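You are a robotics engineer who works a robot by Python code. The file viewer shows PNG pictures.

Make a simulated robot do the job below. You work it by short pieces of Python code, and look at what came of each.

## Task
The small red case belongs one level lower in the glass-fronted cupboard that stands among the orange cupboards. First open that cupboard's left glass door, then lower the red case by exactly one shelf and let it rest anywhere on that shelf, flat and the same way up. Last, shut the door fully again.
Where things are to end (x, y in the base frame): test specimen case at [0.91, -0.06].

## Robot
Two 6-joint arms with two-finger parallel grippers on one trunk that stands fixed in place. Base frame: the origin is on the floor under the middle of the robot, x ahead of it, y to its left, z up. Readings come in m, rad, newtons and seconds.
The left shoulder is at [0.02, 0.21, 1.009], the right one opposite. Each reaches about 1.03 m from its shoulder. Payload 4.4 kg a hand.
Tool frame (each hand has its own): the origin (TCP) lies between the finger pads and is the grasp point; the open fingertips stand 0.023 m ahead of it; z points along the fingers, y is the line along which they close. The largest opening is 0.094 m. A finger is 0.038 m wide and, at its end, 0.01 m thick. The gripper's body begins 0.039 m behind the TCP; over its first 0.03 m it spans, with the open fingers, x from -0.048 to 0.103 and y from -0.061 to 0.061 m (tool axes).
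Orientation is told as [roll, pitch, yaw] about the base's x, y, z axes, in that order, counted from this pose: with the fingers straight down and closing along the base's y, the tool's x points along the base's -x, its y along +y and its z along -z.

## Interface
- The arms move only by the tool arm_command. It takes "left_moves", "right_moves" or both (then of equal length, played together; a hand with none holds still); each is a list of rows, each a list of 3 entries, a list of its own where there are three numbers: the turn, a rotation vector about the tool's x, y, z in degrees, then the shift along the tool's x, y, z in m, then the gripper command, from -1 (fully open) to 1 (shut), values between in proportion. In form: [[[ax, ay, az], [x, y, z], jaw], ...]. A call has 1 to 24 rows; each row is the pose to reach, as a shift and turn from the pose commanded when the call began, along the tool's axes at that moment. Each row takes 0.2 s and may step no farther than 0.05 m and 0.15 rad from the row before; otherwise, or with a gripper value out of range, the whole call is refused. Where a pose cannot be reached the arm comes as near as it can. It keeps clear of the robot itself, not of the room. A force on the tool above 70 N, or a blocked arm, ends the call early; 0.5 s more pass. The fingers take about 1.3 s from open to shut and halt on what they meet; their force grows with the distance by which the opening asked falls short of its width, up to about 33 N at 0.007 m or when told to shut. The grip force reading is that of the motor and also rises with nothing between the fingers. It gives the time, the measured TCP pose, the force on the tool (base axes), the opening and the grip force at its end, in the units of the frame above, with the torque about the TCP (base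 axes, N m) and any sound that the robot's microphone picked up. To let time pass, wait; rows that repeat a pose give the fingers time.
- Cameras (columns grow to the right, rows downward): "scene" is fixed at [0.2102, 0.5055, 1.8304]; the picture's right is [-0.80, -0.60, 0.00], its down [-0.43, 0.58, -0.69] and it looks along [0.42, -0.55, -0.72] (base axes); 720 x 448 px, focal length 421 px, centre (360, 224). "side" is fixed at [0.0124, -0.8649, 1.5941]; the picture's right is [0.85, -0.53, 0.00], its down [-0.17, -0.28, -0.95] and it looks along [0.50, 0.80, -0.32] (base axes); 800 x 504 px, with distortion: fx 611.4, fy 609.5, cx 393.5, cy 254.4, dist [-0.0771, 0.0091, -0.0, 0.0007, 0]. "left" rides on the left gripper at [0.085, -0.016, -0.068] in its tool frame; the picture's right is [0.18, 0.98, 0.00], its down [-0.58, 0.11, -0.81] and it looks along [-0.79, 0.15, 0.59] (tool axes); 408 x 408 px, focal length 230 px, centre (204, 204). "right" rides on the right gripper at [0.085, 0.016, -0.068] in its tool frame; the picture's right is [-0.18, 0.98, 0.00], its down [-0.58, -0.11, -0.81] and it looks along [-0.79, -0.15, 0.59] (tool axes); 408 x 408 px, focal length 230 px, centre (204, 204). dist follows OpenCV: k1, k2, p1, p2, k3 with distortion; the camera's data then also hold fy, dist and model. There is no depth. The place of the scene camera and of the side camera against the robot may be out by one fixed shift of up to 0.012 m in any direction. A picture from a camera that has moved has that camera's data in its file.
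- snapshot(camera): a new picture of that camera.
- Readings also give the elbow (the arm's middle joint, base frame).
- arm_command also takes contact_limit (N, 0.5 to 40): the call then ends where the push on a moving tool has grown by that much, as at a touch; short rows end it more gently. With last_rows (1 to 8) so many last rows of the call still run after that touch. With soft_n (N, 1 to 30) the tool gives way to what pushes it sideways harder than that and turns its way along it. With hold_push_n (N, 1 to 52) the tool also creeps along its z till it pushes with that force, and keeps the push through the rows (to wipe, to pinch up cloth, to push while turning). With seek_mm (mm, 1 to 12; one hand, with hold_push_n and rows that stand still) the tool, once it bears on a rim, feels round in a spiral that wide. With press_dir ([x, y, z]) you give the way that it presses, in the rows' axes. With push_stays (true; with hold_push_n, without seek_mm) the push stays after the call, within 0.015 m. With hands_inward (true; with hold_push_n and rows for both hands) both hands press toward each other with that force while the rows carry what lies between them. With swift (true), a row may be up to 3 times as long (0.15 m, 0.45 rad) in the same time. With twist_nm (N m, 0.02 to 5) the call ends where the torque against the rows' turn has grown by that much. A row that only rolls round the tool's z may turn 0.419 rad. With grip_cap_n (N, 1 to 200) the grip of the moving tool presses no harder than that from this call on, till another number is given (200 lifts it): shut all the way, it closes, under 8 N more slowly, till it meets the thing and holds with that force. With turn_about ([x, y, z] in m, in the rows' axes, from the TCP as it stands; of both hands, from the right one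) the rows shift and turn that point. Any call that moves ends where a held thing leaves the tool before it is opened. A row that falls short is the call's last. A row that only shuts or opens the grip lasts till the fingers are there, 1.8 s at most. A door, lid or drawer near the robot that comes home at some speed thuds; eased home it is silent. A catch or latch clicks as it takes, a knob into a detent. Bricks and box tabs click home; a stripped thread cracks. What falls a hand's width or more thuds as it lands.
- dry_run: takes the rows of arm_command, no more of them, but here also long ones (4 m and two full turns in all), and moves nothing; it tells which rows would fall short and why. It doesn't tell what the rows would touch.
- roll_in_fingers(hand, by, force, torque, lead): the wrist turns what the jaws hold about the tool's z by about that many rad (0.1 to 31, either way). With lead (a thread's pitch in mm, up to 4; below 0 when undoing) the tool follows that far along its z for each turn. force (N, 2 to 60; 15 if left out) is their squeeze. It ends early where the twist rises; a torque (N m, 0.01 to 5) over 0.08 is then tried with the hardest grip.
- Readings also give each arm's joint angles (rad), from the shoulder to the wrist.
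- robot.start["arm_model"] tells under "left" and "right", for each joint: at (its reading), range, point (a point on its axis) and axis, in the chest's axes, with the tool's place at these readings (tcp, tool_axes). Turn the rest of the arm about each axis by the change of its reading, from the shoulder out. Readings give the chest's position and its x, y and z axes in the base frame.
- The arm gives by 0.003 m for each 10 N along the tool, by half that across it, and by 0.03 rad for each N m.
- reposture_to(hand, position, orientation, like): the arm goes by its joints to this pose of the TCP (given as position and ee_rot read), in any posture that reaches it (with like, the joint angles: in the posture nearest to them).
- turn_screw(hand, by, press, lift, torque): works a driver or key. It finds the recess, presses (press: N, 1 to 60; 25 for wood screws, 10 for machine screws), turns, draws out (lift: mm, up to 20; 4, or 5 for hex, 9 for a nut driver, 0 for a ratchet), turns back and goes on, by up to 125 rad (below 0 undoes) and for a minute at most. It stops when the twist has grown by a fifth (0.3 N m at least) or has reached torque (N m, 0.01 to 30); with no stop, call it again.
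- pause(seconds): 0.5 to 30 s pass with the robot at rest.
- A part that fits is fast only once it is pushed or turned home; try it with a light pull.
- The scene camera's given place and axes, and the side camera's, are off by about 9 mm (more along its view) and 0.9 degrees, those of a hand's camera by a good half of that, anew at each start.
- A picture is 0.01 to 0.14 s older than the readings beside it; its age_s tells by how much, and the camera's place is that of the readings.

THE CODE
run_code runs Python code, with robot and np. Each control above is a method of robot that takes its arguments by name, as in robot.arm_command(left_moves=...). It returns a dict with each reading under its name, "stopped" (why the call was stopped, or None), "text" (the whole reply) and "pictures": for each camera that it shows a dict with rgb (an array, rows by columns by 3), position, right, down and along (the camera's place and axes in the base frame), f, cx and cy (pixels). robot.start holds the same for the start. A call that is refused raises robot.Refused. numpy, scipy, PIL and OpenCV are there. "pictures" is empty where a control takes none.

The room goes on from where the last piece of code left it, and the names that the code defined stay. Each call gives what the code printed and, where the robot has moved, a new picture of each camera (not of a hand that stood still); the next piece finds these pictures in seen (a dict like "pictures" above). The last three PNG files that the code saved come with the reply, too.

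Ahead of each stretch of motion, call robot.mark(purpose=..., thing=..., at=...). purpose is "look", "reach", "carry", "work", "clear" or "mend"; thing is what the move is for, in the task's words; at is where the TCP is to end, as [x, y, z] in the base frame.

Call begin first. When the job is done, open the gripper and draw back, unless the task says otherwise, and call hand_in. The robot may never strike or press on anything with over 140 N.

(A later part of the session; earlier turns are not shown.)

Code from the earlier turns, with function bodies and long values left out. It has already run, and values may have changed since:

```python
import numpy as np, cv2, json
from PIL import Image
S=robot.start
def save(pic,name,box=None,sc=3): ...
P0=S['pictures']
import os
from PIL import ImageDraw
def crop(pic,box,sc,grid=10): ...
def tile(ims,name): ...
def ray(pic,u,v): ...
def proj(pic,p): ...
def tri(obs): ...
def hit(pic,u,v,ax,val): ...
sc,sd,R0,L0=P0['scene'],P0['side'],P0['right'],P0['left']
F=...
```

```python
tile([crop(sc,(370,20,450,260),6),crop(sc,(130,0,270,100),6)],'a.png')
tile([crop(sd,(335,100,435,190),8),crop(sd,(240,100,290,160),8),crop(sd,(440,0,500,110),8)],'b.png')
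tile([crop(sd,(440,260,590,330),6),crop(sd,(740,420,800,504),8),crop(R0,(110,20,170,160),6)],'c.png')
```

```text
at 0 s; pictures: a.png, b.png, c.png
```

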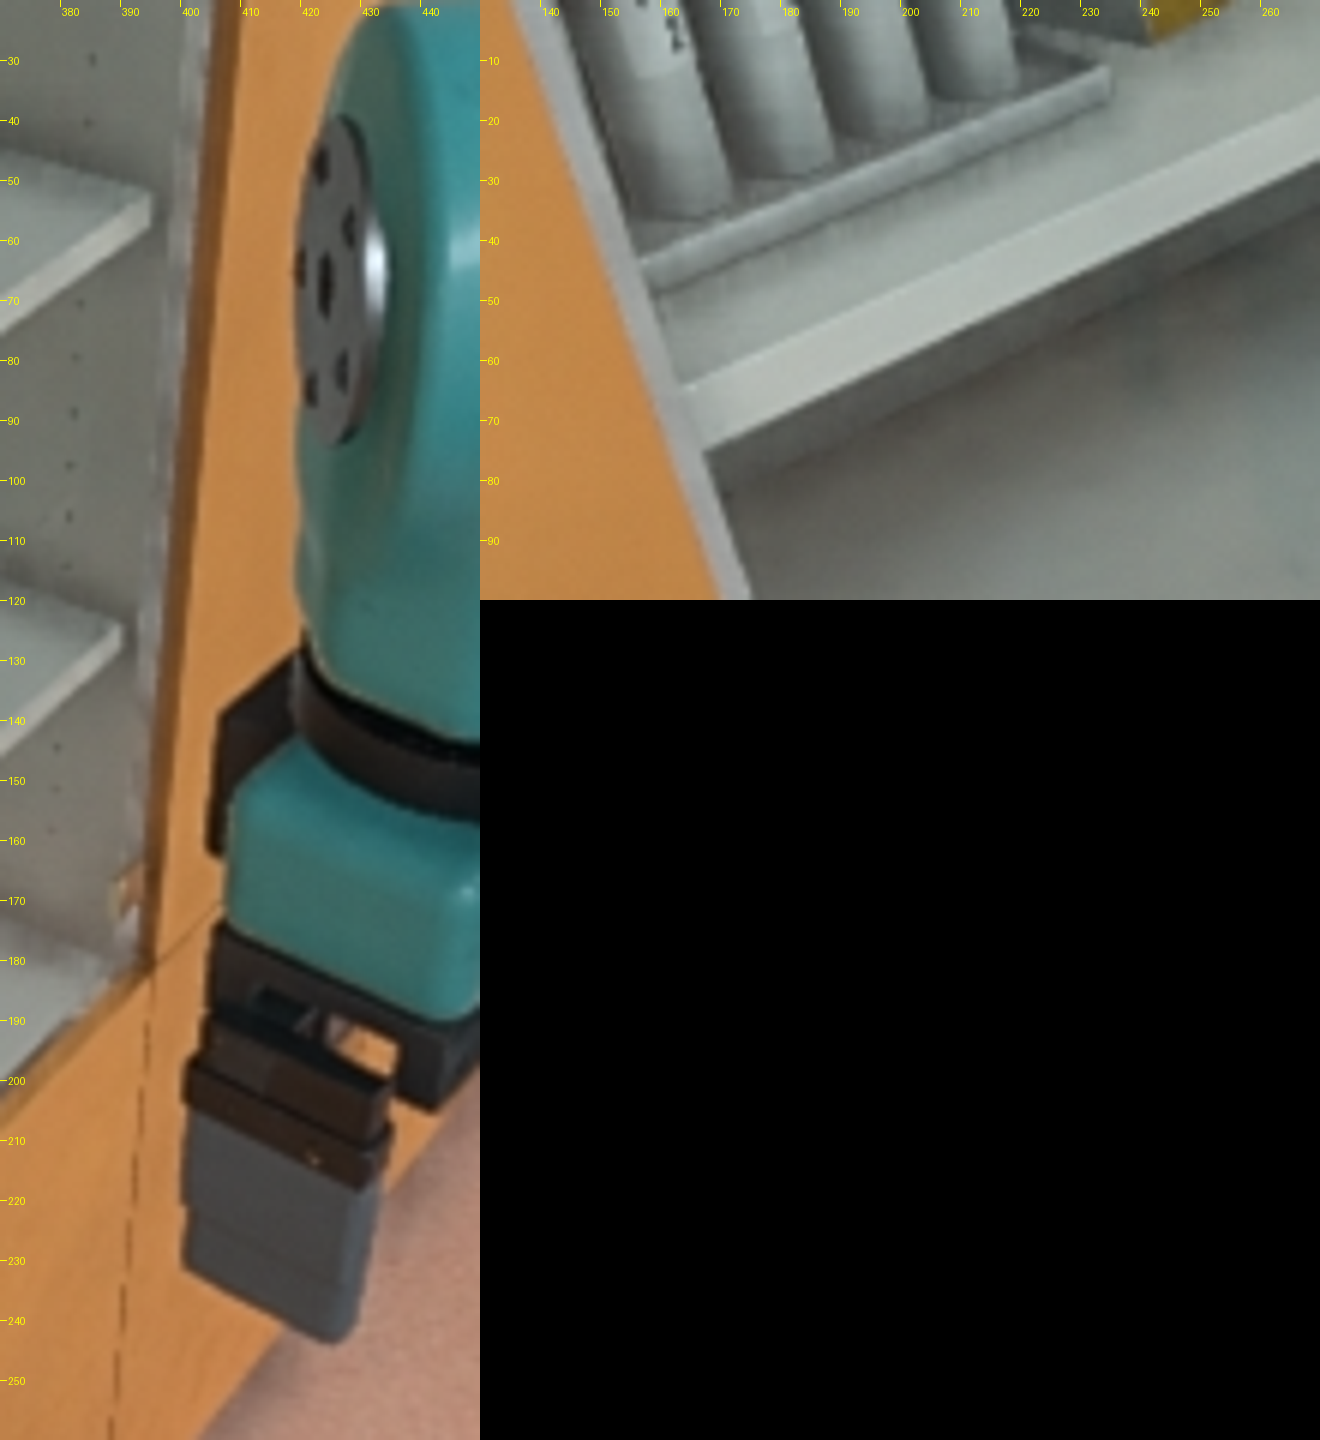

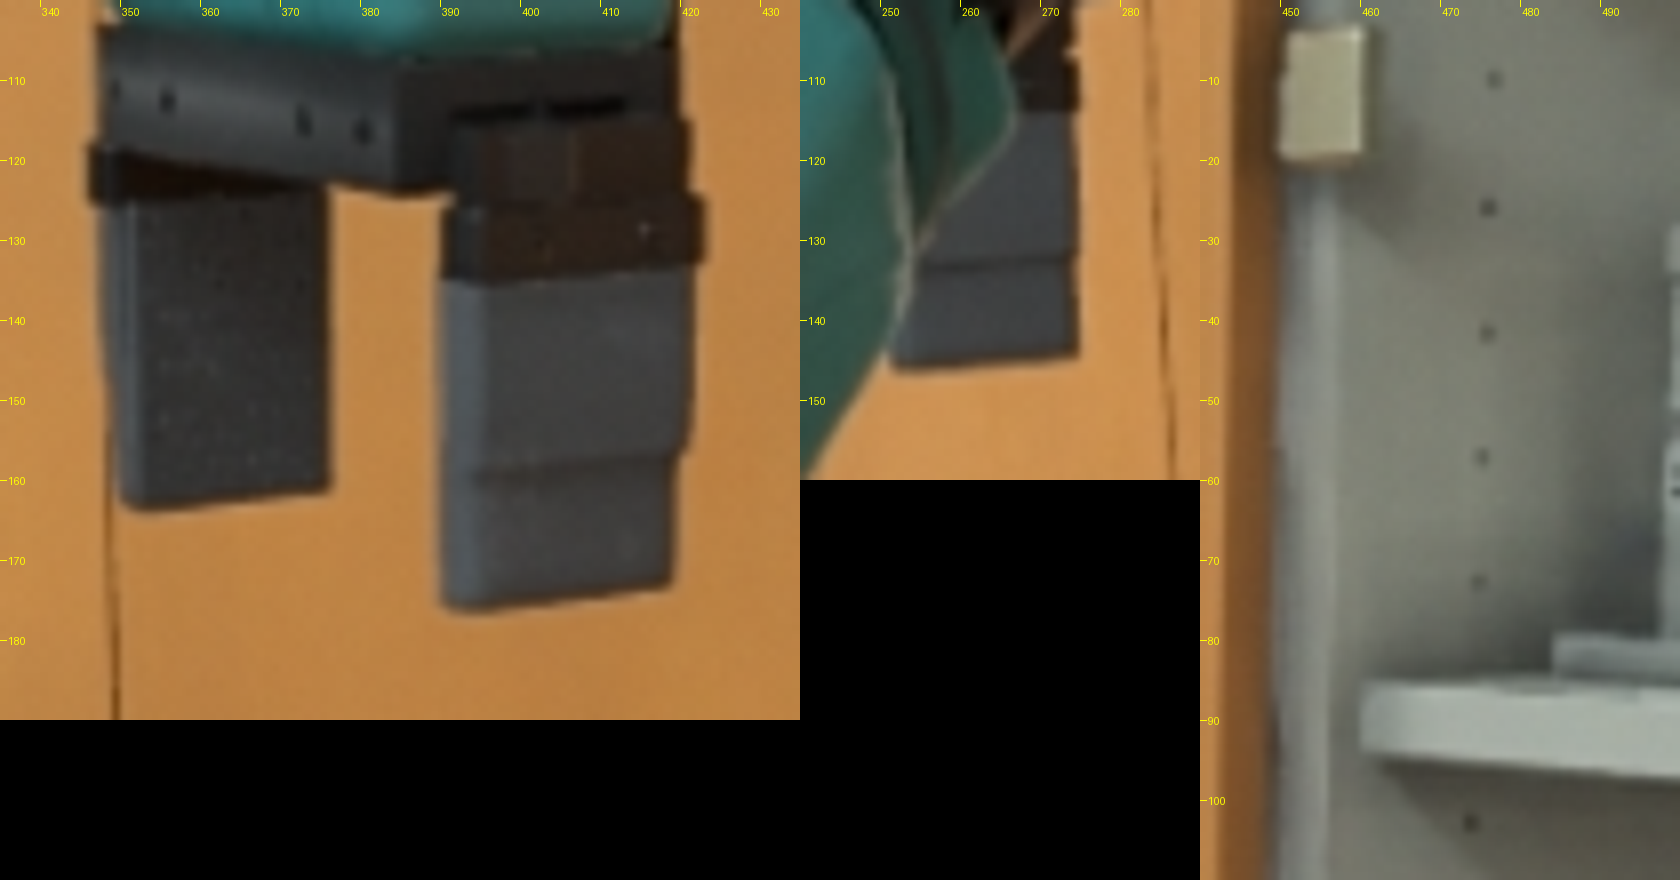

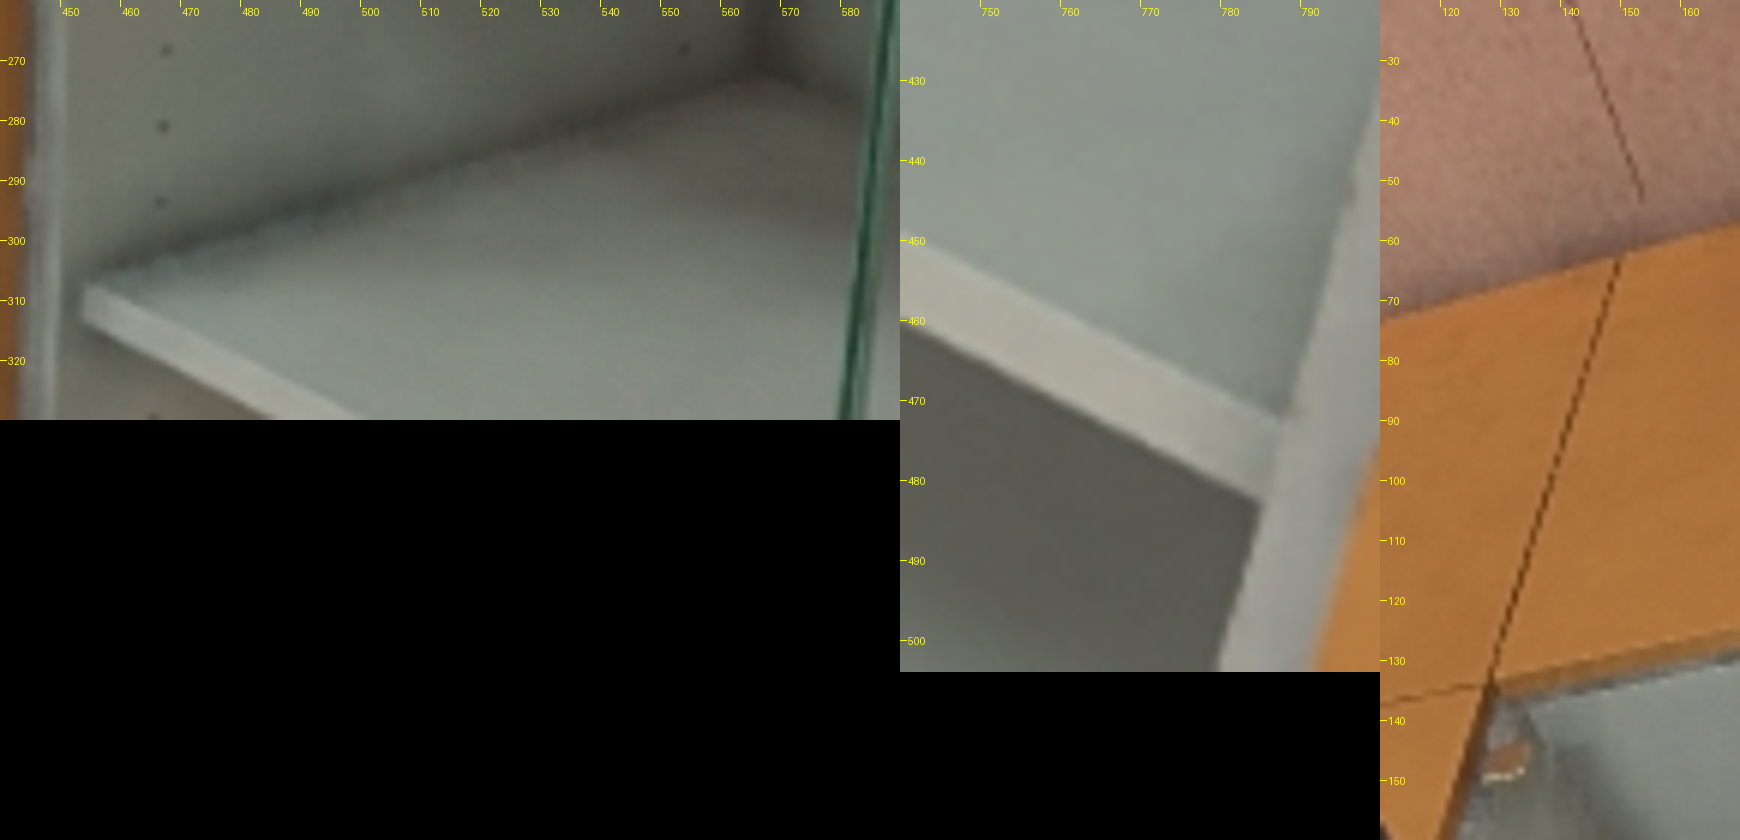

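```python
from scipy.spatial.transform import Rotation as Rot
from scipy.optimize import least_squares
R_DOWN=np.diag([-1.,1,-1])
def Rof(rpy): return Rot.from_euler('xyz',rpy).as_matrix()@R_DOWN
def rpyof(R): return Rot.from_matrix(R@R_DOWN.T).as_euler('xyz')
for n in P0: P0[n]['name']=n
def corr(pic,c):
    A=np.array([pic['right'],pic['down'],pic['along']]).T
    B=A@Rot.from_rotvec(c[3:]).as_matrix()
    q=dict(pic);q['position']=np.array(pic['position'])+A@c[:3];q['right'],q['down'],q['along']=B.T
    return q
G0=dict(x0=.82,y0=-.2,psi=.05,W=.4,zt=.75,zb=.1,ag=.015,ah=-.015,zh=.824,b1=.04,b2=.155,zl=.66,al=-.03,ash=.04,bw=.38,z1=1.0,z2=1.25,z3=1.5,th=.018,ab=.35,hb=.38,hz1=.825,hz2=1.66,ha=.01,
 cx=.9,cy=0,cyaw=.6,cl=.09,cw=.06,ch=.05)
def CW(g,a,b,z):
    c,s=np.cos(g['psi']),np.sin(g['psi']);return np.array([g['x0']+a*c-b*s,g['y0']+a*s+b*c,z])
OBS=[]
def add(expr,*obs,w=1):
    fn=eval('lambda g:'+expr) if isinstance(expr,str) else expr
    for pic,u,v in obs: OBS.append((fn,pic,u,v,w,expr if isinstance(expr,str) else 'pt'))
def cw(a,b,z):
    import re
    f=lambda s:re.sub(r'([a-zA-Z]\w*)',r"g['\1']",str(s))
    return f"CW(g,{f(a)},{f(b)},{f(z)})"
add(cw('ag','b2','zh'),*F['hL_footL']);add(cw('ag','b1','zh'),*F['hL_footR'])
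add(cw('ah','b2','zh'),*F['hL_cornL'],w=.5);add(cw('ah','b1','zh'),*F['hL_cornR'],w=.5)
add(cw('ag','-b1','zh'),*F['hR_footL']);add(cw('ah','-b1','zh'),*F['hR_cornL'],w=.5)
add(cw('ag','-b2','zh'),(sc,358,202.5),(sd,631,498),(R0,186,135))
add(cw(0,'b2','zl'),*F['lowL_footL']);add(cw('al','b2','zl'),*F['lowL_cornL'],w=.5)
add(cw(0,'b1','zl'),*F['lowL_footR']);add(cw(0,'-b1','zl'),*F['lowR_footL']);add(cw(0,'-b2','zl'),*F['lowR_footR'])
add(cw(0,0,'zt'),*F['seamtop']);add(cw(0,'W','zt'),*F['cornerL'])
add(cw(0,'-W','zt'),(sc,395.6,181),(R0,128.3,133.5))
add(cw(0,'-W','zb'),(R0,150,62.5),(sc,387.5,276))
add(cw(0,0,'zb'),(sc,340.7,339.5))
add(cw('ha','hb','hz1'),*F['hinge'],w=.5);add(cw('ha','hb','hz2'),(sd,455.3,11.7))
add(cw('ash','bw','z1'),(sd,454,306.8),(R0,363.8,147))
add(cw('ash','bw','z1-th'),(sd,453.5,313.2))
add(cw('ash','bw','z2'),(sd,457.2,202));add(cw('ash','bw','z2-th'),(sd,457,209.7))
add(cw('ash','bw','z3'),(sd,460.3,85.2));add(cw('ash','bw','z3-th'),(sd,460,93.8))
add(cw('ash','-bw','z1'),(sc,390.3,123.8));add(cw('ash','-bw','z2'),(sc,395.2,52.2))
add(cw('ab','bw','z2'),(sd,575.5,181),w=.5);add(cw('ab','bw','z1'),(sd,567.5,272.5),w=.5);add(cw('ab','-bw','z2'),(sc,294,22),w=.3)
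LINES=[]
def addl(e1,e2,*obs,w=1):
    for pic,u,v in obs: LINES.append((eval('lambda g:'+e1),eval('lambda g:'+e2),pic,u,v,w,e1))
def shelf_line(z,*obs,w=1): addl(cw('ash','bw',z),cw('ash','-bw',z),*obs,w=w)
shelf_line('z2',(sc,204.5,185.5),(sc,290,126),(sd,586,240.5),(R0,128,247.5+5.7),(R0,312,233.2),(L0,189,247.5))
shelf_line('z2-th',(sc,207.5,192.5),(sd,586,250),(R0,128,247.5),(R0,311,226.8),(L0,189,241),(L0,92,235.3))
shelf_line('z1',(sd,788,472.7),(sc,231,263.7),(R0,301,156.5),(R0,130,185.8),(L0,192,176.8))
shelf_line('z1-th',(sd,785.3,483),(sc,233.5,268.7),(R0,301,152.7),(R0,128,182),(L0,192,172.3),(L0,111,164.7))
shelf_line('z3',(sc,163.5,65),(sc,270,16));shelf_line('z3-th',(sc,167.5,75.5),(sc,270,27))
addl(cw('ag+.002',0,.8),cw('ag+.002',0,1.5),(sd,612.3,0),(sd,564.5,482),(sd,593,213),(sc,318.7,0),(sc,329.5,190),(R0,239.5,255),(R0,227,120))
addl(cw(0,'W',.8),cw(0,'W',1.5),(sd,444.3,0),(sd,436.8,360),(L0,199,250),(L0,200.8,80),(R0,322,60))
addl(cw(0,'-W',.8),cw(0,'-W',1.5),(sc,410,20))
def tp(hand,p,S=S): return np.array(S[hand+'_position'])+Rof(S[hand+'_ee_rot'])@np.array(p)
def const(p): return lambda g:p
add(const(tp('right',[-.019,.047,.023])),(sd,376.3,161.3),w=.7);add(const(tp('right',[.019,.047,.023])),(sd,353,164.2),w=.7)
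add(const(tp('right',[-.019,-.057,.023])),(sd,419.2,173.5),w=.7);add(const(tp('right',[.019,-.057,.023])),(sd,394.5,176.7),w=.7)
add(const(tp('left',[-.019,-.057,.023])),(sd,275,144.8),w=.7)
add(const(tp('left',[-.019,.057,.023])),(sc,400,231.7),w=.5);add(const(tp('left',[.019,.057,.023])),(sc,425,244.5),w=.5)
CAMS=['scene','side','left','right']
EXTRA=[]
def solve(verbose=True):
    global G,C
    keys=list(G0)
    def un(x): return dict(zip(keys,x[:len(keys)])),{n:x[len(keys)+6*i:len(keys)+6*i+6] for i,n in enumerate(CAMS)}
    def res(x):
        g,c=un(x);r=[];cache={}
        def cp(pic):
            if id(pic) not in cache: cache[id(pic)]=corr(pic,c[pic['name']])
            return cache[id(pic)]
        for fn,pic,u,v,w,_ in OBS: r+=list((proj(cp(pic),fn(g))-(u,v))*w/.6)
        for f1,f2,pic,u,v,w,_ in LINES:
            o,d=ray(cp(pic),u,v);n=np.cross(f1(g)-o,f2(g)-o);r.append(n@d/np.linalg.norm(n)*pic['f']*w/.6)
        for n in CAMS:
            s=(.008,.009) if n in('scene','side') else (.003,.0055)
            r+=list(c[n][:3]/s[0])+list(c[n][3:]/s[1])
        r+=[(g[k]-G0[k])/1. for k in keys]
        r+=[e(g) for e in EXTRA]
        return np.array(r)
    x=np.r_[[G0[k] for k in keys],np.zeros(24)]
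    o=least_squares(res,x,loss='soft_l1',f_scale=2);G,C=un(o.x)
    sdv=np.sqrt(np.diag(np.linalg.inv(o.jac.T@o.jac)))
    if verbose:
        print({k:(round(float(G[k]),4),round(float(sdv[i]),4)) for i,k in enumerate(keys)});print({n:C[n].round(4).tolist() for n in C})
        r=res(o.x);print('rms',np.sqrt(np.mean(r**2)))
        for i,ob in enumerate(OBS):
            if np.abs(r[2*i:2*i+2]).max()>2.5: print(ob[1]['name'],ob[2:],r[2*i:2*i+2].round(1))
        for i,ob in enumerate(LINES):
            if abs(r[2*len(OBS)+i])>2.5: print('L',ob[2]['name'],ob[3:],r[2*len(OBS)+i].round(1))
def CS(g,l,w,h,z='z2'):
    c,s=np.cos(g['cyaw']),np.sin(g['cyaw']);l*=g['cl']/2;w*=g['cw']/2
    return np.array([g['cx']+l*c-w*s,g['cy']+l*s+w*c,g[z]+h*g['ch']])
add('CS(g,1,1,0)',(sc,221.5,145),w=.5);add('CS(g,-1,1,0)',(sc,260.5,144.5),(sd,514,217.5),w=.5)
add('CS(g,1,1,1)',(sc,217.7,129.5),(sd,521.3,188),w=.5);add('CS(g,-1,1,1)',(sc,258.5,128.8),(sd,515,198),w=.5)
add('CS(g,1,-1,1)',(sc,222,115.5),(sd,548,189.8),w=.5);add('CS(g,-1,-1,1)',(sc,260.3,114.6),(sd,544.7,199.7),w=.5)
add('CS(g,-1,-1,0)',(sd,543.3,219.4),w=.5)
solve()
```

```text
{'x0': (0.8064, 0.003), 'y0': (-0.1959, 0.0025), 'psi': (0.0486, 0.0032), 'W': (0.3968, 0.0023), 'zt': (0.7631, 0.0049), 'zb': (0.1283, 0.0111), 'ag': (0.0109, 0.001), 'ah': (-0.0194, 0.0015), 'zh': (0.8385, 0.0042), 'b1': (0.0367, 0.0006), 'b2': (0.1503, 0.001), 'zl': (0.6742, 0.0054), 'al': (-0.0289, 0.0022), 'ash': (0.0316, 0.0018), 'bw': (0.3769, 0.0028), 'z1': (1.0249, 0.0035), 'z2': (1.2775, 0.0019), 'z3': (1.5296, 0.0015), 'th': (0.0181, 0.0006), 'ab': (0.4325, 0.005), 'hb': (0.3718, 0.0029), 'hz1': (0.8404, 0.0052), 'hz2': (1.6754, 0.002), 'ha': (0.0092, 0.0022), 'cx': (0.8839, 0.0033), 'cy': (0.0168, 0.0025), 'cyaw': (0.6936, 0.019), 'cl':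 (0.0867, 0.0022), 'cw': (0.0567, 0.0018), 'ch': (0.0419, 0.0014)}
{'scene': [0.0159, 0.0046, -0.0141, 0.0007, 0.0065, -0.0037], 'side': [-0.0066, 0.002, -0.0065, 0.0085, 0.0007, 0.0044], 'left': [-0.0017, 0.0, 0.0035, -0.0083, 0.0019, 0.0023], 'right': [-0.0001, -0.0042, 0.0017, -0.0001, -0.0005, -0.0009]}
rms 0.5877652598713886
scene (387.5, 276, 1, "CW(g,0,-g['W'],g['zb'])") [-0.5  4.6]
at 0 s; pictures: none, as the robot has not moved
```

```python
AM=S['arm_model'];CH=np.array([0,0,1.0087])
def fk(hand,q,pts=False):
    m=AM[hand];R=np.eye(3);t=np.zeros(3);P=[]
    for i in range(7):
        p=np.array(m['point'][i]);a=np.array(m['axis'][i]);P.append(R@p+t+CH)
        if np.linalg.norm(a)<.5: continue
        Ri=Rot.from_rotvec(a/np.linalg.norm(a)*(q[i]-m['at'][i])).as_matrix()
        t=t+R@(p-Ri@p);R=R@Ri
    pos=R@np.array(m['tcp'])+t+CH;Rt=R@np.array(m['tool_axes']).T
    return (pos,Rt,np.array(P)) if pts else (pos,Rt)
IDX=[0,1,3,4,5,6]
def ik(hand,p,R,q0,bounds=True):
    rg=np.array(AM[hand]['range'])[IDX]
    def full(x): q=np.zeros(7);q[IDX]=x;return q
    def res(x):
        a,B=fk(hand,full(x));return np.r_[a-p,.3*Rot.from_matrix(B@R.T).as_rotvec()]
    x0=np.array(q0,float)[IDX]
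    o=least_squares(res,np.clip(x0,rg[:,0]+1e-4,rg[:,1]-1e-4),bounds=(rg[:,0],rg[:,1])) if bounds else least_squares(res,x0)
    return full(o.x),np.linalg.norm(o.fun)
def toolR(yaw,pitch,roll):
    # z along yaw, pitched down by pitch; roll 0 = tool x up
    z=np.array([np.cos(yaw)*np.cos(pitch),np.sin(yaw)*np.cos(pitch),-np.sin(pitch)])
    x=np.array([0,0,1.])-z*z[2];x/=np.linalg.norm(x);y=np.cross(z,x)
    return np.array([x,y,z]).T@Rot.from_rotvec([0,0,roll]).as_matrix()
np.set_printoptions(precision=3,suppress=True,linewidth=160)
d2=np.radians
qL0=np.array(S['left_joint angles']);qR0=np.array(S['right_joint angles'])
HINGE=CW(G,.012,.39,0);HB=CW(G,-.025,.0935,G['zh'])
def Rz(a): return Rot.from_rotvec([0,0,a]).as_matrix()
for roll in (90,-90):
    R=toolR(G['psi'],0,d2(roll));print('roll',roll,'x',R[:,0]);q=qL0.copy()
    for a in range(0,100,10):
        p=HINGE+Rz(-d2(a))@(HB-HINGE);q,e=ik('left',p,Rz(-d2(a))@R,q);print(a,p,q,round(e,4),fk('left',q,1)[2][3])
print('right')
for name,p,yaw in (('pick',[.875,.009,1.311],40),('out',[.74,-.06,1.33],30),('mid',[.73,-.08,1.2],25),('low',[.75,-.09,1.09],20),('place',[.9,-.063,1.058],15)):
  for pit in (25,35):
    for q0 in ([0,1,0,1,0,1,2.8],[0,1,0,1,0,1,-2.8],[0,1,0,1,2.5,-1,0],[0,1,0,1,-2.5,-1,0]):
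        q,e=ik('right',np.array(p),toolR(d2(yaw),d2(pit),0),q0)
        if e<.003: print(name,pit,q,round(e,4),fk('right',q,1)[2][3])
```

```text
roll 90 x [ 0.049 -0.999  0.   ]
0 [ 0.777 -0.104  0.838] [-0.493  1.349  0.     1.348  0.58  -1.209  0.983] 0.0 [0.43  0.025 1.143]
10 [ 0.726 -0.095  0.838] [-0.488  1.272  0.     1.618  0.385 -1.294  1.13 ] 0.0 [0.425 0.041 1.175]
20 [ 0.676 -0.078  0.838] [-0.458  1.211  0.     1.854  0.177 -1.393  1.222] 0.0 [0.425 0.065 1.196]
30 [ 0.631 -0.053  0.838] [-0.394  1.157  0.     2.06  -0.056 -1.488  1.253] 0.0 [0.431 0.101 1.209]
40 [ 0.591 -0.02   0.838] [-0.286  1.104  0.     2.229 -0.327 -1.543  1.225] 0.0 [0.438 0.154 1.214]
50 [0.557 0.02  0.838] [-0.132  1.046  0.     2.35  -0.638 -1.519  1.173] 0.0 [0.441 0.225 1.215]
60 [0.53  0.065 0.838] [ 0.054  0.984  0.     2.407 -0.975 -1.414  1.161] 0.0 [0.431 0.308 1.212]
70 [0.512 0.113 0.838] [ 0.242  0.929  0.     2.395 -1.336 -1.287  1.244] 0.0 [0.407 0.384 1.208]
80 [0.502 0.165 0.838] [ 0.404  0.895  0.     2.311 -1.715 -1.22   1.423] 0.0 [0.379 0.443 1.201]
90 [0.502 0.217 0.838] [ 0.518  0.889  0.     2.162 -2.065 -1.263  1.638] 0.0 [0.358 0.481 1.189]
roll -90 x [-0.049  0.999  0.   ]
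0 [ 0.777 -0.104  0.838] [-0.293  1.335  0.     1.536 -2.793  1.333  1.13 ] 0.0 [0.465 0.108 1.12 ]
10 [ 0.726 -0.095  0.838] [-0.301  1.265  0.     1.73  -2.862  1.384  1.179] 0.0298 [0.458 0.117 1.151]
20 [ 0.676 -0.078  0.838] [-0.328  1.205  0.     1.909 -2.862  1.439  1.203] 0.0761 [0.447 0.117 1.18 ]
30 [ 0.631 -0.053  0.838] [-0.35   1.151  0.     2.077 -2.862  1.495  1.22 ] 0.1247 [0.437 0.119 1.205]
40 [ 0.591 -0.02   0.838] [-0.368  1.104  0.     2.233 -2.862  1.549  1.228] 0.1759 [0.427 0.122 1.226]
50 [0.557 0.02  0.838] [-0.382  1.061  0.     2.376 -2.862  1.593  1.225] 0.2298 [0.417 0.126 1.244]
60 [0.53  0.065 0.838] [-0.39   1.013  0.     2.503 -2.862  1.606  1.2  ] 0.2867 [0.407 0.133 1.263]
70 [0.512 0.113 0.838] [-0.365  0.869  0.     2.566 -2.862  1.357  1.043] 0.3459 [0.378 0.174 1.31 ]
80 [0.502 0.165 0.838] [ 0.404  0.895  0.     2.31  -1.715 -1.22  -1.718] 0.0 [0.379 0.443 1.201]
90 [0.502 0.217 0.838] [ 0.518  0.889  0.     2.161 -2.065 -1.263 -1.503] 0.0 [0.358 0.481 1.189]
right
pick 25 [-0.405  0.94   0.     0.52   0.14   0.759  2.634] 0.0 [ 0.389 -0.144  1.291]
pick 25 [-0.229  0.916  0.     0.669 -2.761 -0.684 -0.814] 0.0 [ 0.405 -0.212  1.277]
out 25 [-0.225  0.447  0.     1.448 -2.78  -0.281 -0.778] 0.0 [ 0.253 -0.298  1.406]
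mid 35 [-0.323  0.463  0.     1.783 -1.169  0.124 -2.3  ] 0.0 [ 0.253 -0.274  1.411]
low 25 [-0.295  0.61   0.     1.655  0.586 -0.195  2.245] 0.0 [ 0.308 -0.251  1.377]
low 25 [-0.083  0.608  0.     1.697  2.786  0.218 -0.079] 0.0 [ 0.32  -0.31   1.356]
low 35 [-0.105  0.607  0.     1.615  2.759 -0.039 -0.036] 0.0 [ 0.319 -0.304  1.358]
low 35 [-0.105  0.598  0.     1.745 -2.862  0.084 -0.696] 0.0029 [ 0.315 -0.305  1.361]
low 35 [-0.105  0.607  0.     1.615  2.759 -0.039 -0.036] 0.0 [ 0.319 -0.304  1.358]
low 35 [-0.105  0.598  0.     1.745 -2.862  0.084 -0.696] 0.0029 [ 0.315 -0.305  1.361]
place 25 [-0.111  0.943  0.     1.089  2.6   -0.042  0.166] 0.0 [ 0.42  -0.251  1.251]
place 25 [-0.111  0.943  0.     1.089  2.6   -0.042  0.166] 0.0 [ 0.42  -0.251  1.251]
place 35 [-0.199  0.922  0.     1.327 -1.639  0.155 -1.813] 0.0 [ 0.41  -0.222  1.27 ]
place 35 [-0.118  0.958  0.     1.02   2.795 -0.269 -0.026] 0.0 [ 0.423 -0.246  1.246]
place 35 [-0.199  0.922  0.     1.327 -1.639  0.155 -1.813] 0.0 [ 0.41  -0.222  1.27 ]
at 0 s; pictures: none, as the robot has not moved
```

```python
def ik_j5(p,pit,j5,q0):
    def res(x):
        q=np.array([x[0],x[1],0,x[2],j5,x[3],x[4]]);a,B=fk('right',q)
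        return np.r_[a-p,.3*Rot.from_matrix(B@toolR(x[5],pit,0).T).as_rotvec()]
    o=least_squares(res,[q0[0],q0[1],q0[3],q0[5],q0[6],.5]);x=o.x
    return np.array([x[0],x[1],0,x[2],j5,x[3],x[4]]),np.degrees(x[5]),np.linalg.norm(o.fun)
for pit in (20,25,30):
  print('pitch',pit)
  for name,p in (('pick',[.875,.009,1.311]),('out',[.745,-.06,1.33]),('mid',[.73,-.08,1.2]),('low',[.76,-.09,1.1]),('place',[.9,-.063,1.058])):
    for j5 in (-.4,0.15,.7):
        q,y,e=ik_j5(np.array(p),d2(pit),j5,[-.3,.8,0,1.1,0,.3,2.7]);print('  ',name,j5,round(y,1),q,round(e,4))
```

```text
pitch 20
   pick -0.4 25.4 [-0.444  0.83   0.     0.911 -0.4    0.336  3.232] 0.0
   pick 0.15 36.8 [-0.408  0.878  0.     0.687  0.15   0.553  2.641] 0.0
   pick 0.7 65.5 [-0.29   1.048  0.     0.24   0.7    1.145  2.133] 0.0323
   out -0.4 29.3 [-0.431  0.445  0.     1.494 -0.4    0.144  3.221] 0.0
   out 0.15 34.7 [-0.414  0.462  0.     1.354  0.15   0.287  2.64 ] 0.0
   out 0.7 60.3 [-0.291  0.563  0.     1.04   0.7    0.86   1.991] 0.0
   mid -0.4 31.6 [-0.33   0.465  0.     1.78  -0.4   -0.174  3.157] 0.0
   mid 0.15 27.8 [-0.357  0.472  0.     1.684  0.15  -0.095  2.649] 0.0
   mid 0.7 27.2 [-0.332  0.477  0.     1.584  0.7   -0.004  2.091] 0.0
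   low -0.4 31.2 [-0.247  0.609  0.     1.799 -0.4   -0.348  3.102] 0.0
   low 0.15 22.2 [-0.295  0.615  0.     1.722  0.15  -0.31   2.659] 0.0
   low 0.7 11.4 [-0.319  0.629  0.     1.638  0.7   -0.371  2.204] 0.0
   place -0.4 26.1 [-0.233  0.929  0.     1.291 -0.4   -0.18   3.145] 0.0
   place 0.15 21.9 [-0.255  0.937  0.     1.19   0.15  -0.1    2.637] 0.0
   place 0.7 21.5 [-0.235  0.943  0.     1.086  0.7   -0.004  2.08 ] 0.0
pitch 25
   pick -0.4 24.1 [-0.454  0.859  0.     0.823 -0.4    0.484  3.237] 0.0
   pick 0.15 40.4 [-0.403  0.944  0.     0.509  0.15   0.769  2.624] 0.0
   pick 0.7 69.4 [-0.284  1.055  0.     0.216  0.7    1.236  2.12 ] 0.0512
   out -0.4 28.5 [-0.442  0.456  0.     1.444 -0.4    0.272  3.229] 0.0
   out 0.15 38.0 [-0.409  0.481  0.     1.282  0.15   0.442  2.619] 0.0
   out 0.7 79.4 [-0.259  0.716  0.     0.709  0.7    1.336  1.943] 0.0
   mid -0.4 31.2 [-0.342  0.465  0.     1.743 -0.4   -0.05   3.167] 0.0
   mid 0.15 31.0 [-0.351  0.475  0.     1.633  0.15   0.054  2.625] 0.0
   mid 0.7 41.2 [-0.281  0.497  0.     1.479  0.7    0.333  1.978] 0.0
   low -0.4 31.1 [-0.258  0.603  0.     1.769 -0.4   -0.225  3.112] 0.0
   low 0.15 25.3 [-0.29   0.61   0.     1.681  0.15  -0.163  2.635] 0.0
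   low 0.7 20.9 [-0.284  0.616  0.     1.591  0.7   -0.132  2.115] 0.0
   place -0.4 25.7 [-0.242  0.929  0.     1.255 -0.4   -0.056  3.154] 0.0
   place 0.15 25.2 [-0.251  0.94   0.     1.136  0.15   0.052  2.613] 0.0
   place 0.7 39.3 [-0.183  0.977  0.     0.931  0.7    0.415  1.949] 0.0
pitch 30
   pick -0.4 22.4 [-0.464  0.902  0.     0.706 -0.4    0.644  3.24 ] 0.0
   pick 0.15 44.4 [-0.398  1.077  0.     0.188  0.15   1.055  2.611] 0.0046
   pick 0.7 73.2 [-0.279  1.067  0.     0.187  0.7    1.327  2.107] 0.0705
   out -0.4 27.6 [-0.453  0.471  0.     1.389 -0.4    0.4    3.238] 0.0
   out 0.15 41.6 [-0.405  0.507  0.     1.2    0.15   0.602  2.591] 0.0
   out 0.7 93.0 [-0.258  0.945  0.     0.211  0.7    1.771  2.008] 0.0
   mid -0.4 30.7 [-0.354  0.47   0.     1.703 -0.4    0.075  3.178] 0.0
   mid 0.15 34.5 [-0.346  0.484  0.     1.575  0.15   0.206  2.594] 0.0
   mid 0.7 80.8 [-0.188  0.673  0.     1.075  0.7    1.175  1.684] 0.0
   low -0.4 30.9 [-0.269  0.602  0.     1.735 -0.4   -0.102  3.123] 0.0
   low 0.15 28.8 [-0.285  0.61   0.     1.632  0.15  -0.012  2.603] 0.0
   low 0.7 35.2 [-0.234  0.622  0.     1.5    0.7    0.196  1.972] 0.0
   place -0.4 25.1 [-0.252  0.934  0.     1.211 -0.4    0.07   3.164] 0.0
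   place 0.15 29.0 [-0.246  0.952  0.     1.069  0.15   0.214  2.581] 0.0
   place 0.7 60.1 [-0.134  1.078  0.     0.667  0.7    0.893  1.819] 0.0155
at 0 s; pictures: none, as the robot has not moved
```

```python
last=S
def pose(hand,r=None):
    r=r or last;return np.array(r[hand+'_position']),Rof(r[hand+'_ee_rot'])
def jaw(w): return float(np.clip(1-2*w/.094,-1,1))
def rows_of(p0,R0_,poses,jaws):
    rows=[];pp,Rp=p0,R0_;ms=mr=0
    if np.isscalar(jaws): jaws=[jaws]*len(poses)
    for (p,R),j in zip(poses,jaws):
        rows.append([np.degrees(Rot.from_matrix(R0_.T@R).as_rotvec()).tolist(),(R0_.T@(p-p0)).tolist(),float(j)])
        ms=max(ms,np.linalg.norm(p-pp));mr=max(mr,Rot.from_matrix(Rp.T@R).magnitude());pp,Rp=p,R
    print('rows',len(rows),'max step',round(ms,4),round(mr,4));return rows
def ease(n,ramp=.25):
    t=(np.arange(n)+.5)/n;v=np.minimum(1,np.minimum(t,1-t)/ramp);v=np.sin(v*np.pi/2);return np.cumsum(v)/v.sum()
def ikpos(hand,p,q):
    q=q.copy()
    def res(x): q[[0,1,3]]=x;return fk(hand,q)[0]-p
    o=least_squares(res,q[[0,1,3]]);q[[0,1,3]]=o.x;return q
def ortho(R): return Rot.from_matrix(R).as_matrix()
def wristpath(hand,qa,qb,pfun,ss):
    out=[];qs=[]
    for s in ss:
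        q=ikpos(hand,pfun(s),qa+(qb-qa)*s);qs.append(q);out.append((pfun(s),ortho(fk(hand,q)[1])))
    return out,qs
RH=toolR(G['psi'],0,d2(90));PRE=CW(G,-.095,.0935,G['zh'])
qb,e=ik('left',PRE,RH,[-.49,1.3,0,1.4,.5,-1.2,1]);print(qb,e)
pa,Ra=pose('left')
poses,qs=wristpath('left',qL0,qb,lambda s:pa+(PRE-pa)*s,ease(24,.2))
for (p,R),q in zip(poses,qs): P=fk('left',q,1)[2];print(p,R[:,2],q,P[3],P[5])
rowsA=rows_of(pa,Ra,poses,np.linspace(-1,jaw(.055),24))
print(robot.dry_run(left_moves=rowsA)['text'])
```

```text
[-0.554  1.302  0.     1.56   0.615 -1.358  1.061] 1.5967339327959233e-12
[0.346 0.13  1.471] [ 0.003 -0.015 -1.   ] [-0.888  0.069  0.     1.357 -0.229  1.968  0.829] [0.066 0.315 1.464] [0.345 0.133 1.648]
[0.354 0.125 1.456] [ 0.014 -0.057 -0.998] [-0.867  0.061  0.     1.399 -0.21   1.891  0.834] [0.065 0.319 1.463] [0.352 0.135 1.633]
[0.367 0.116 1.433] [ 0.032 -0.122 -0.992] [-0.834  0.052  0.     1.463 -0.179  1.772  0.843] [0.064 0.324 1.462] [0.362 0.138 1.609]
[0.383 0.106 1.405] [ 0.054 -0.202 -0.978] [-0.793  0.045  0.     1.539 -0.142  1.624  0.853] [0.063 0.328 1.461] [0.374 0.141 1.578]
[0.401 0.094 1.374] [ 0.082 -0.285 -0.955] [-0.749  0.044  0.     1.617 -0.101  1.461  0.864] [0.065 0.33  1.46 ] [0.386 0.144 1.543]
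[0.419 0.082 1.343] [ 0.114 -0.362 -0.925] [-0.706  0.051  0.     1.691 -0.059  1.298  0.876] [0.069 0.33  1.46 ] [0.398 0.146 1.507]
[0.436 0.071 1.312] [ 0.151 -0.43  -0.89 ] [-0.667  0.065  0.     1.761 -0.018  1.135  0.887] [0.076 0.327 1.46 ] [0.41  0.147 1.47 ]
[0.454 0.059 1.281] [ 0.194 -0.488 -0.851] [-0.632  0.087  0.     1.825  0.024  0.972  0.899] [0.086 0.323 1.459] [0.42  0.145 1.432]
[0.472 0.047 1.25 ] [ 0.243 -0.534 -0.81 ] [-0.602  0.118  0.     1.883  0.065  0.808  0.91 ] [0.099 0.316 1.459] [0.429 0.142 1.393]
[0.49  0.036 1.219] [ 0.297 -0.567 -0.768] [-0.577  0.158  0.     1.934  0.107  0.645  0.921] [0.115 0.307 1.458] [0.437 0.136 1.355]
[0.507 0.024 1.188] [ 0.355 -0.587 -0.727] [-0.558  0.206  0.     1.977  0.148  0.482  0.933] [0.135 0.296 1.455] [0.444 0.128 1.317]
[0.525 0.013 1.157] [ 0.418 -0.593 -0.688] [-0.543  0.263  0.     2.012  0.189  0.319  0.944] [0.158 0.282 1.451] [0.451 0.117 1.279]
[0.543 0.001 1.126] [ 0.485 -0.586 -0.649] [-0.534  0.329  0.     2.037  0.231  0.155  0.956] [0.183 0.266 1.445] [0.457 0.105 1.241]
[ 0.56  -0.011  1.095] [ 0.553 -0.565 -0.612] [-0.529  0.403  0.     2.052  0.272 -0.008  0.967] [0.211 0.247 1.436] [0.463 0.089 1.203]
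[ 0.578 -0.022  1.064] [ 0.623 -0.532 -0.574] [-0.528  0.485  0.     2.056  0.314 -0.171  0.978] [0.239 0.225 1.423] [0.468 0.072 1.166]
[ 0.596 -0.034  1.033] [ 0.693 -0.486 -0.533] [-0.53   0.574  0.     2.048  0.355 -0.334  0.99 ] [0.269 0.2   1.407] [0.473 0.052 1.127]
[ 0.614 -0.046  1.002] [ 0.762 -0.429 -0.485] [-0.534  0.67   0.     2.026  0.397 -0.497  1.001] [0.297 0.172 1.385] [0.479 0.03  1.088]
[ 0.631 -0.057  0.971] [ 0.828 -0.362 -0.429] [-0.54   0.773  0.     1.989  0.438 -0.661  1.013] [0.325 0.143 1.359] [0.485 0.007 1.047]
[ 0.649 -0.069  0.94 ] [ 0.889 -0.284 -0.36 ] [-0.545  0.883  0.     1.933  0.479 -0.824  1.024] [0.351 0.112 1.327] [ 0.492 -0.019  1.004]
[ 0.667 -0.081  0.909] [ 0.941 -0.197 -0.275] [-0.55   1.     0.     1.856  0.521 -0.986  1.035] [0.374 0.08  1.288] [ 0.5   -0.046  0.958]
[ 0.683 -0.091  0.881] [ 0.978 -0.107 -0.179] [-0.553  1.114  0.     1.762  0.558 -1.135  1.046] [0.392 0.052 1.247] [ 0.51  -0.072  0.913]
[ 0.696 -0.1    0.858] [ 0.996 -0.028 -0.089] [-0.554  1.212  0.     1.665  0.589 -1.254  1.054] [0.405 0.029 1.209] [ 0.52  -0.095  0.874]
[ 0.704 -0.105  0.844] [ 0.999  0.028 -0.024] [-0.554  1.279  0.     1.589  0.608 -1.331  1.06 ] [0.411 0.015 1.181] [ 0.527 -0.11   0.848]
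[ 0.707 -0.107  0.838] [ 0.999  0.049 -0.   ] [-0.554  1.302  0.     1.56   0.615 -1.358  1.061] [0.413 0.011 1.171] [ 0.53  -0.116  0.839]
rows 24 max step 0.0376 0.1373
every row is in reach
at 0 s; pictures: scene, side
```

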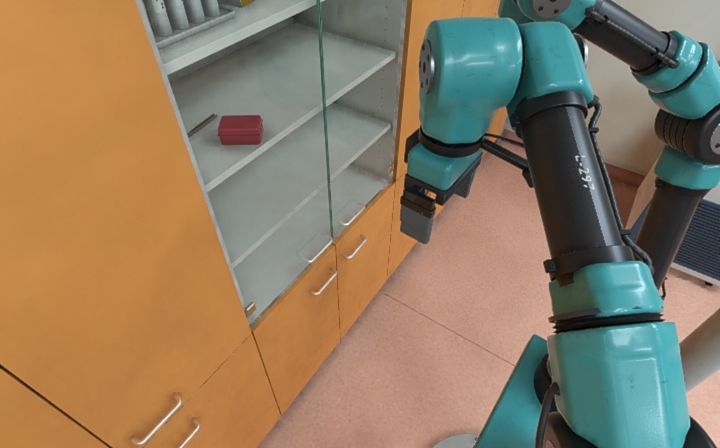

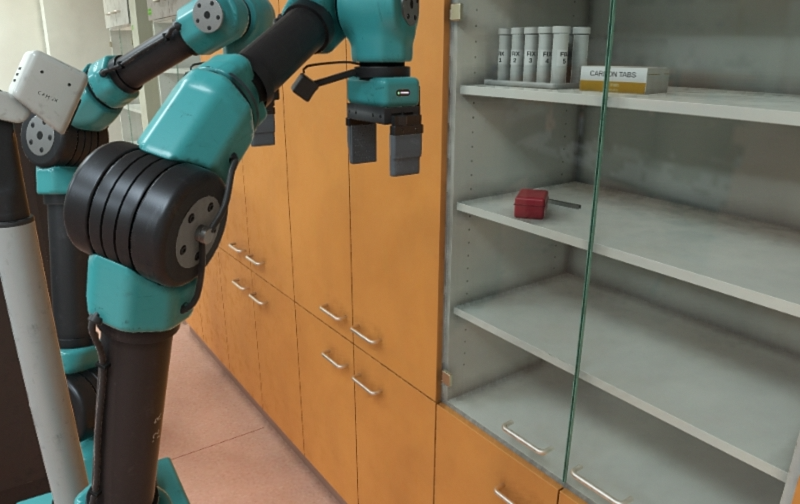

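```python
robot.mark(purpose='reach',thing='handle of the left glass door',at=CW(G,-.025,.0935,G['zh']).tolist())
last=robot.arm_command(left_moves=rowsA);print(last['text']);r1=last
```

```text
time: 5.5
left_position: [0.7073, -0.1078, 0.8385]
left_ee_rot: [-1.575, 0.002, 1.619]
left_ft_force: [-0.5, 0.5, -1.6]
left_wrist_torque: [0.03, 0.03, -0.02]
left_opening: 0.0543
left_grip_force: 0.0
left_joint angles: [-0.553, 1.304, 0.0, 1.557, 0.613, -1.36, 1.063]
left_elbow: [0.4114, 0.0084, 1.1688]
right_position: [0.4004, -0.2008, 1.4762]
right_ee_rot: [0.0, 0.001, 0.0]
right_ft_force: [0.2, -0.8, 0.1]
right_wrist_torque: [0.05, 0.0, 0.02]
right_opening: 0.0941
right_grip_force: 0.0
right_joint angles: [-0.693, 0.11, 0.0, 1.237, -0.295, 2.005, 0.597]
right_elbow: [0.0903, -0.3143, 1.4614]
left joints allow a turn about the tool's z of: [4.014, -1.92]
chest position: [0.0007, -0.0006, 1.0087]
chest axes: [[1.0, 0.0, 0.0], [0.0, 1.0, 0.0], [0.0, 0.0, 1.0]]
at 6 s; pictures: scene, left, side
```

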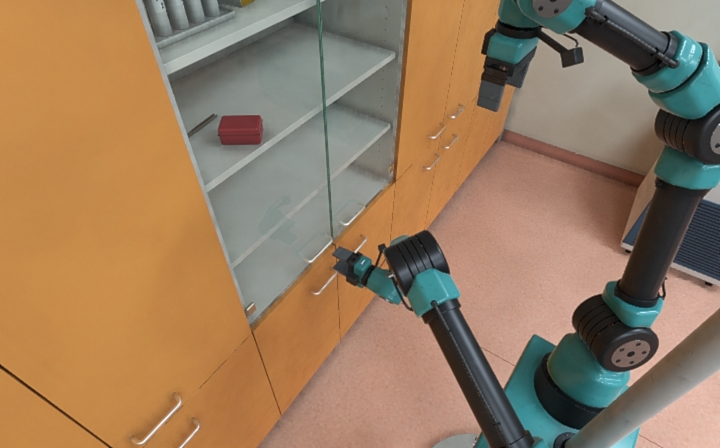

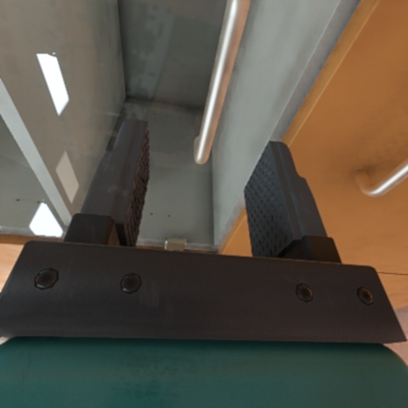

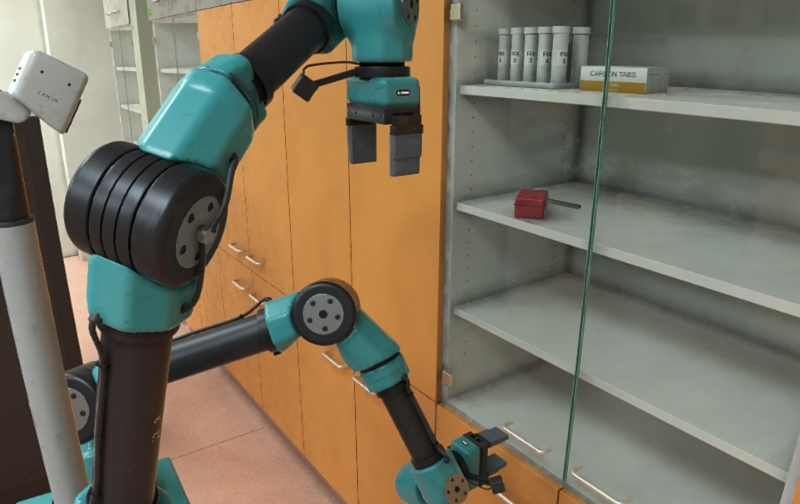

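```python
def grab():
    d={}
    for n in seen: d[n]=dict(seen[n]);d[n]['name']=n
    return d
P1=grab()
def overlay(pic,box,scl,segs,pts=()):
    im=crop(pic,box,scl);d=ImageDraw.Draw(im);cp=corr(pic,C[pic['name']])
    def px(p): u=proj(cp,p);return ((u[0]-box[0])*scl,(u[1]-box[1])*scl)
    ok=lambda p:(p-cp['position'])@cp['along']>.01
    for a,b in segs:
        L=[px(a+(b-a)*t) for t in np.linspace(0,1,30) if ok(a+(b-a)*t)]
        if len(L)>1:d.line(L,fill=(0,255,255))
    for p in pts:
        if ok(p): x,y=px(p);d.ellipse([x-3,y-3,x+3,y+3],outline='red')
    return im
def cupsegs(g):
    s=[]
    for z,a0,a1 in((g['zh'],g['ag'],g['ah']),(g['zl'],0,g['al'])):
        s+=[(CW(g,a0,g['b1'],z),CW(g,a1,g['b1'],z)),(CW(g,a1,g['b1'],z),CW(g,a1,g['b2'],z)),(CW(g,a0,g['b2'],z),CW(g,a1,g['b2'],z))]
    s+=[(CW(g,0,-g['W'],g['zt']),CW(g,0,g['W'],g['zt'])),(CW(g,0,g['W'],.2),CW(g,0,g['W'],1.8)),(CW(g,g['ag'],0,.77),CW(g,g['ag'],0,1.8))]
    for z in('z1','z2','z3'):
        for t in(0,g['th']): s.append((CW(g,g['ash'],-g['bw'],g[z]-t),CW(g,g['ash'],g['bw'],g[z]-t)))
    return s
def tips(hand,r):
    o=r[hand+'_opening']/2
    return [tp(hand,[x,s*y,.023],r) for x in(-.019,.019) for s in(1,-1) for y in(o,o+.01)]
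overlay(P1['left'],(0,0,408,300),4,cupsegs(G),tips('left',last)+[CW(G,G['ha'],G['hb'],G['hz1'])]).save('a.png')
overlay(P1['side'],(430,400,580,504),8,cupsegs(G),tips('left',last)).save('b.png')
tile([overlay(P1['scene'],(290,220,400,310),8,cupsegs(G),tips('left',last)),overlay(P1['scene'],(460,40,540,130),8,[],tips('right',last))],'c.png')
```

```text
at 6 s; pictures: a.png, b.png, c.png
```

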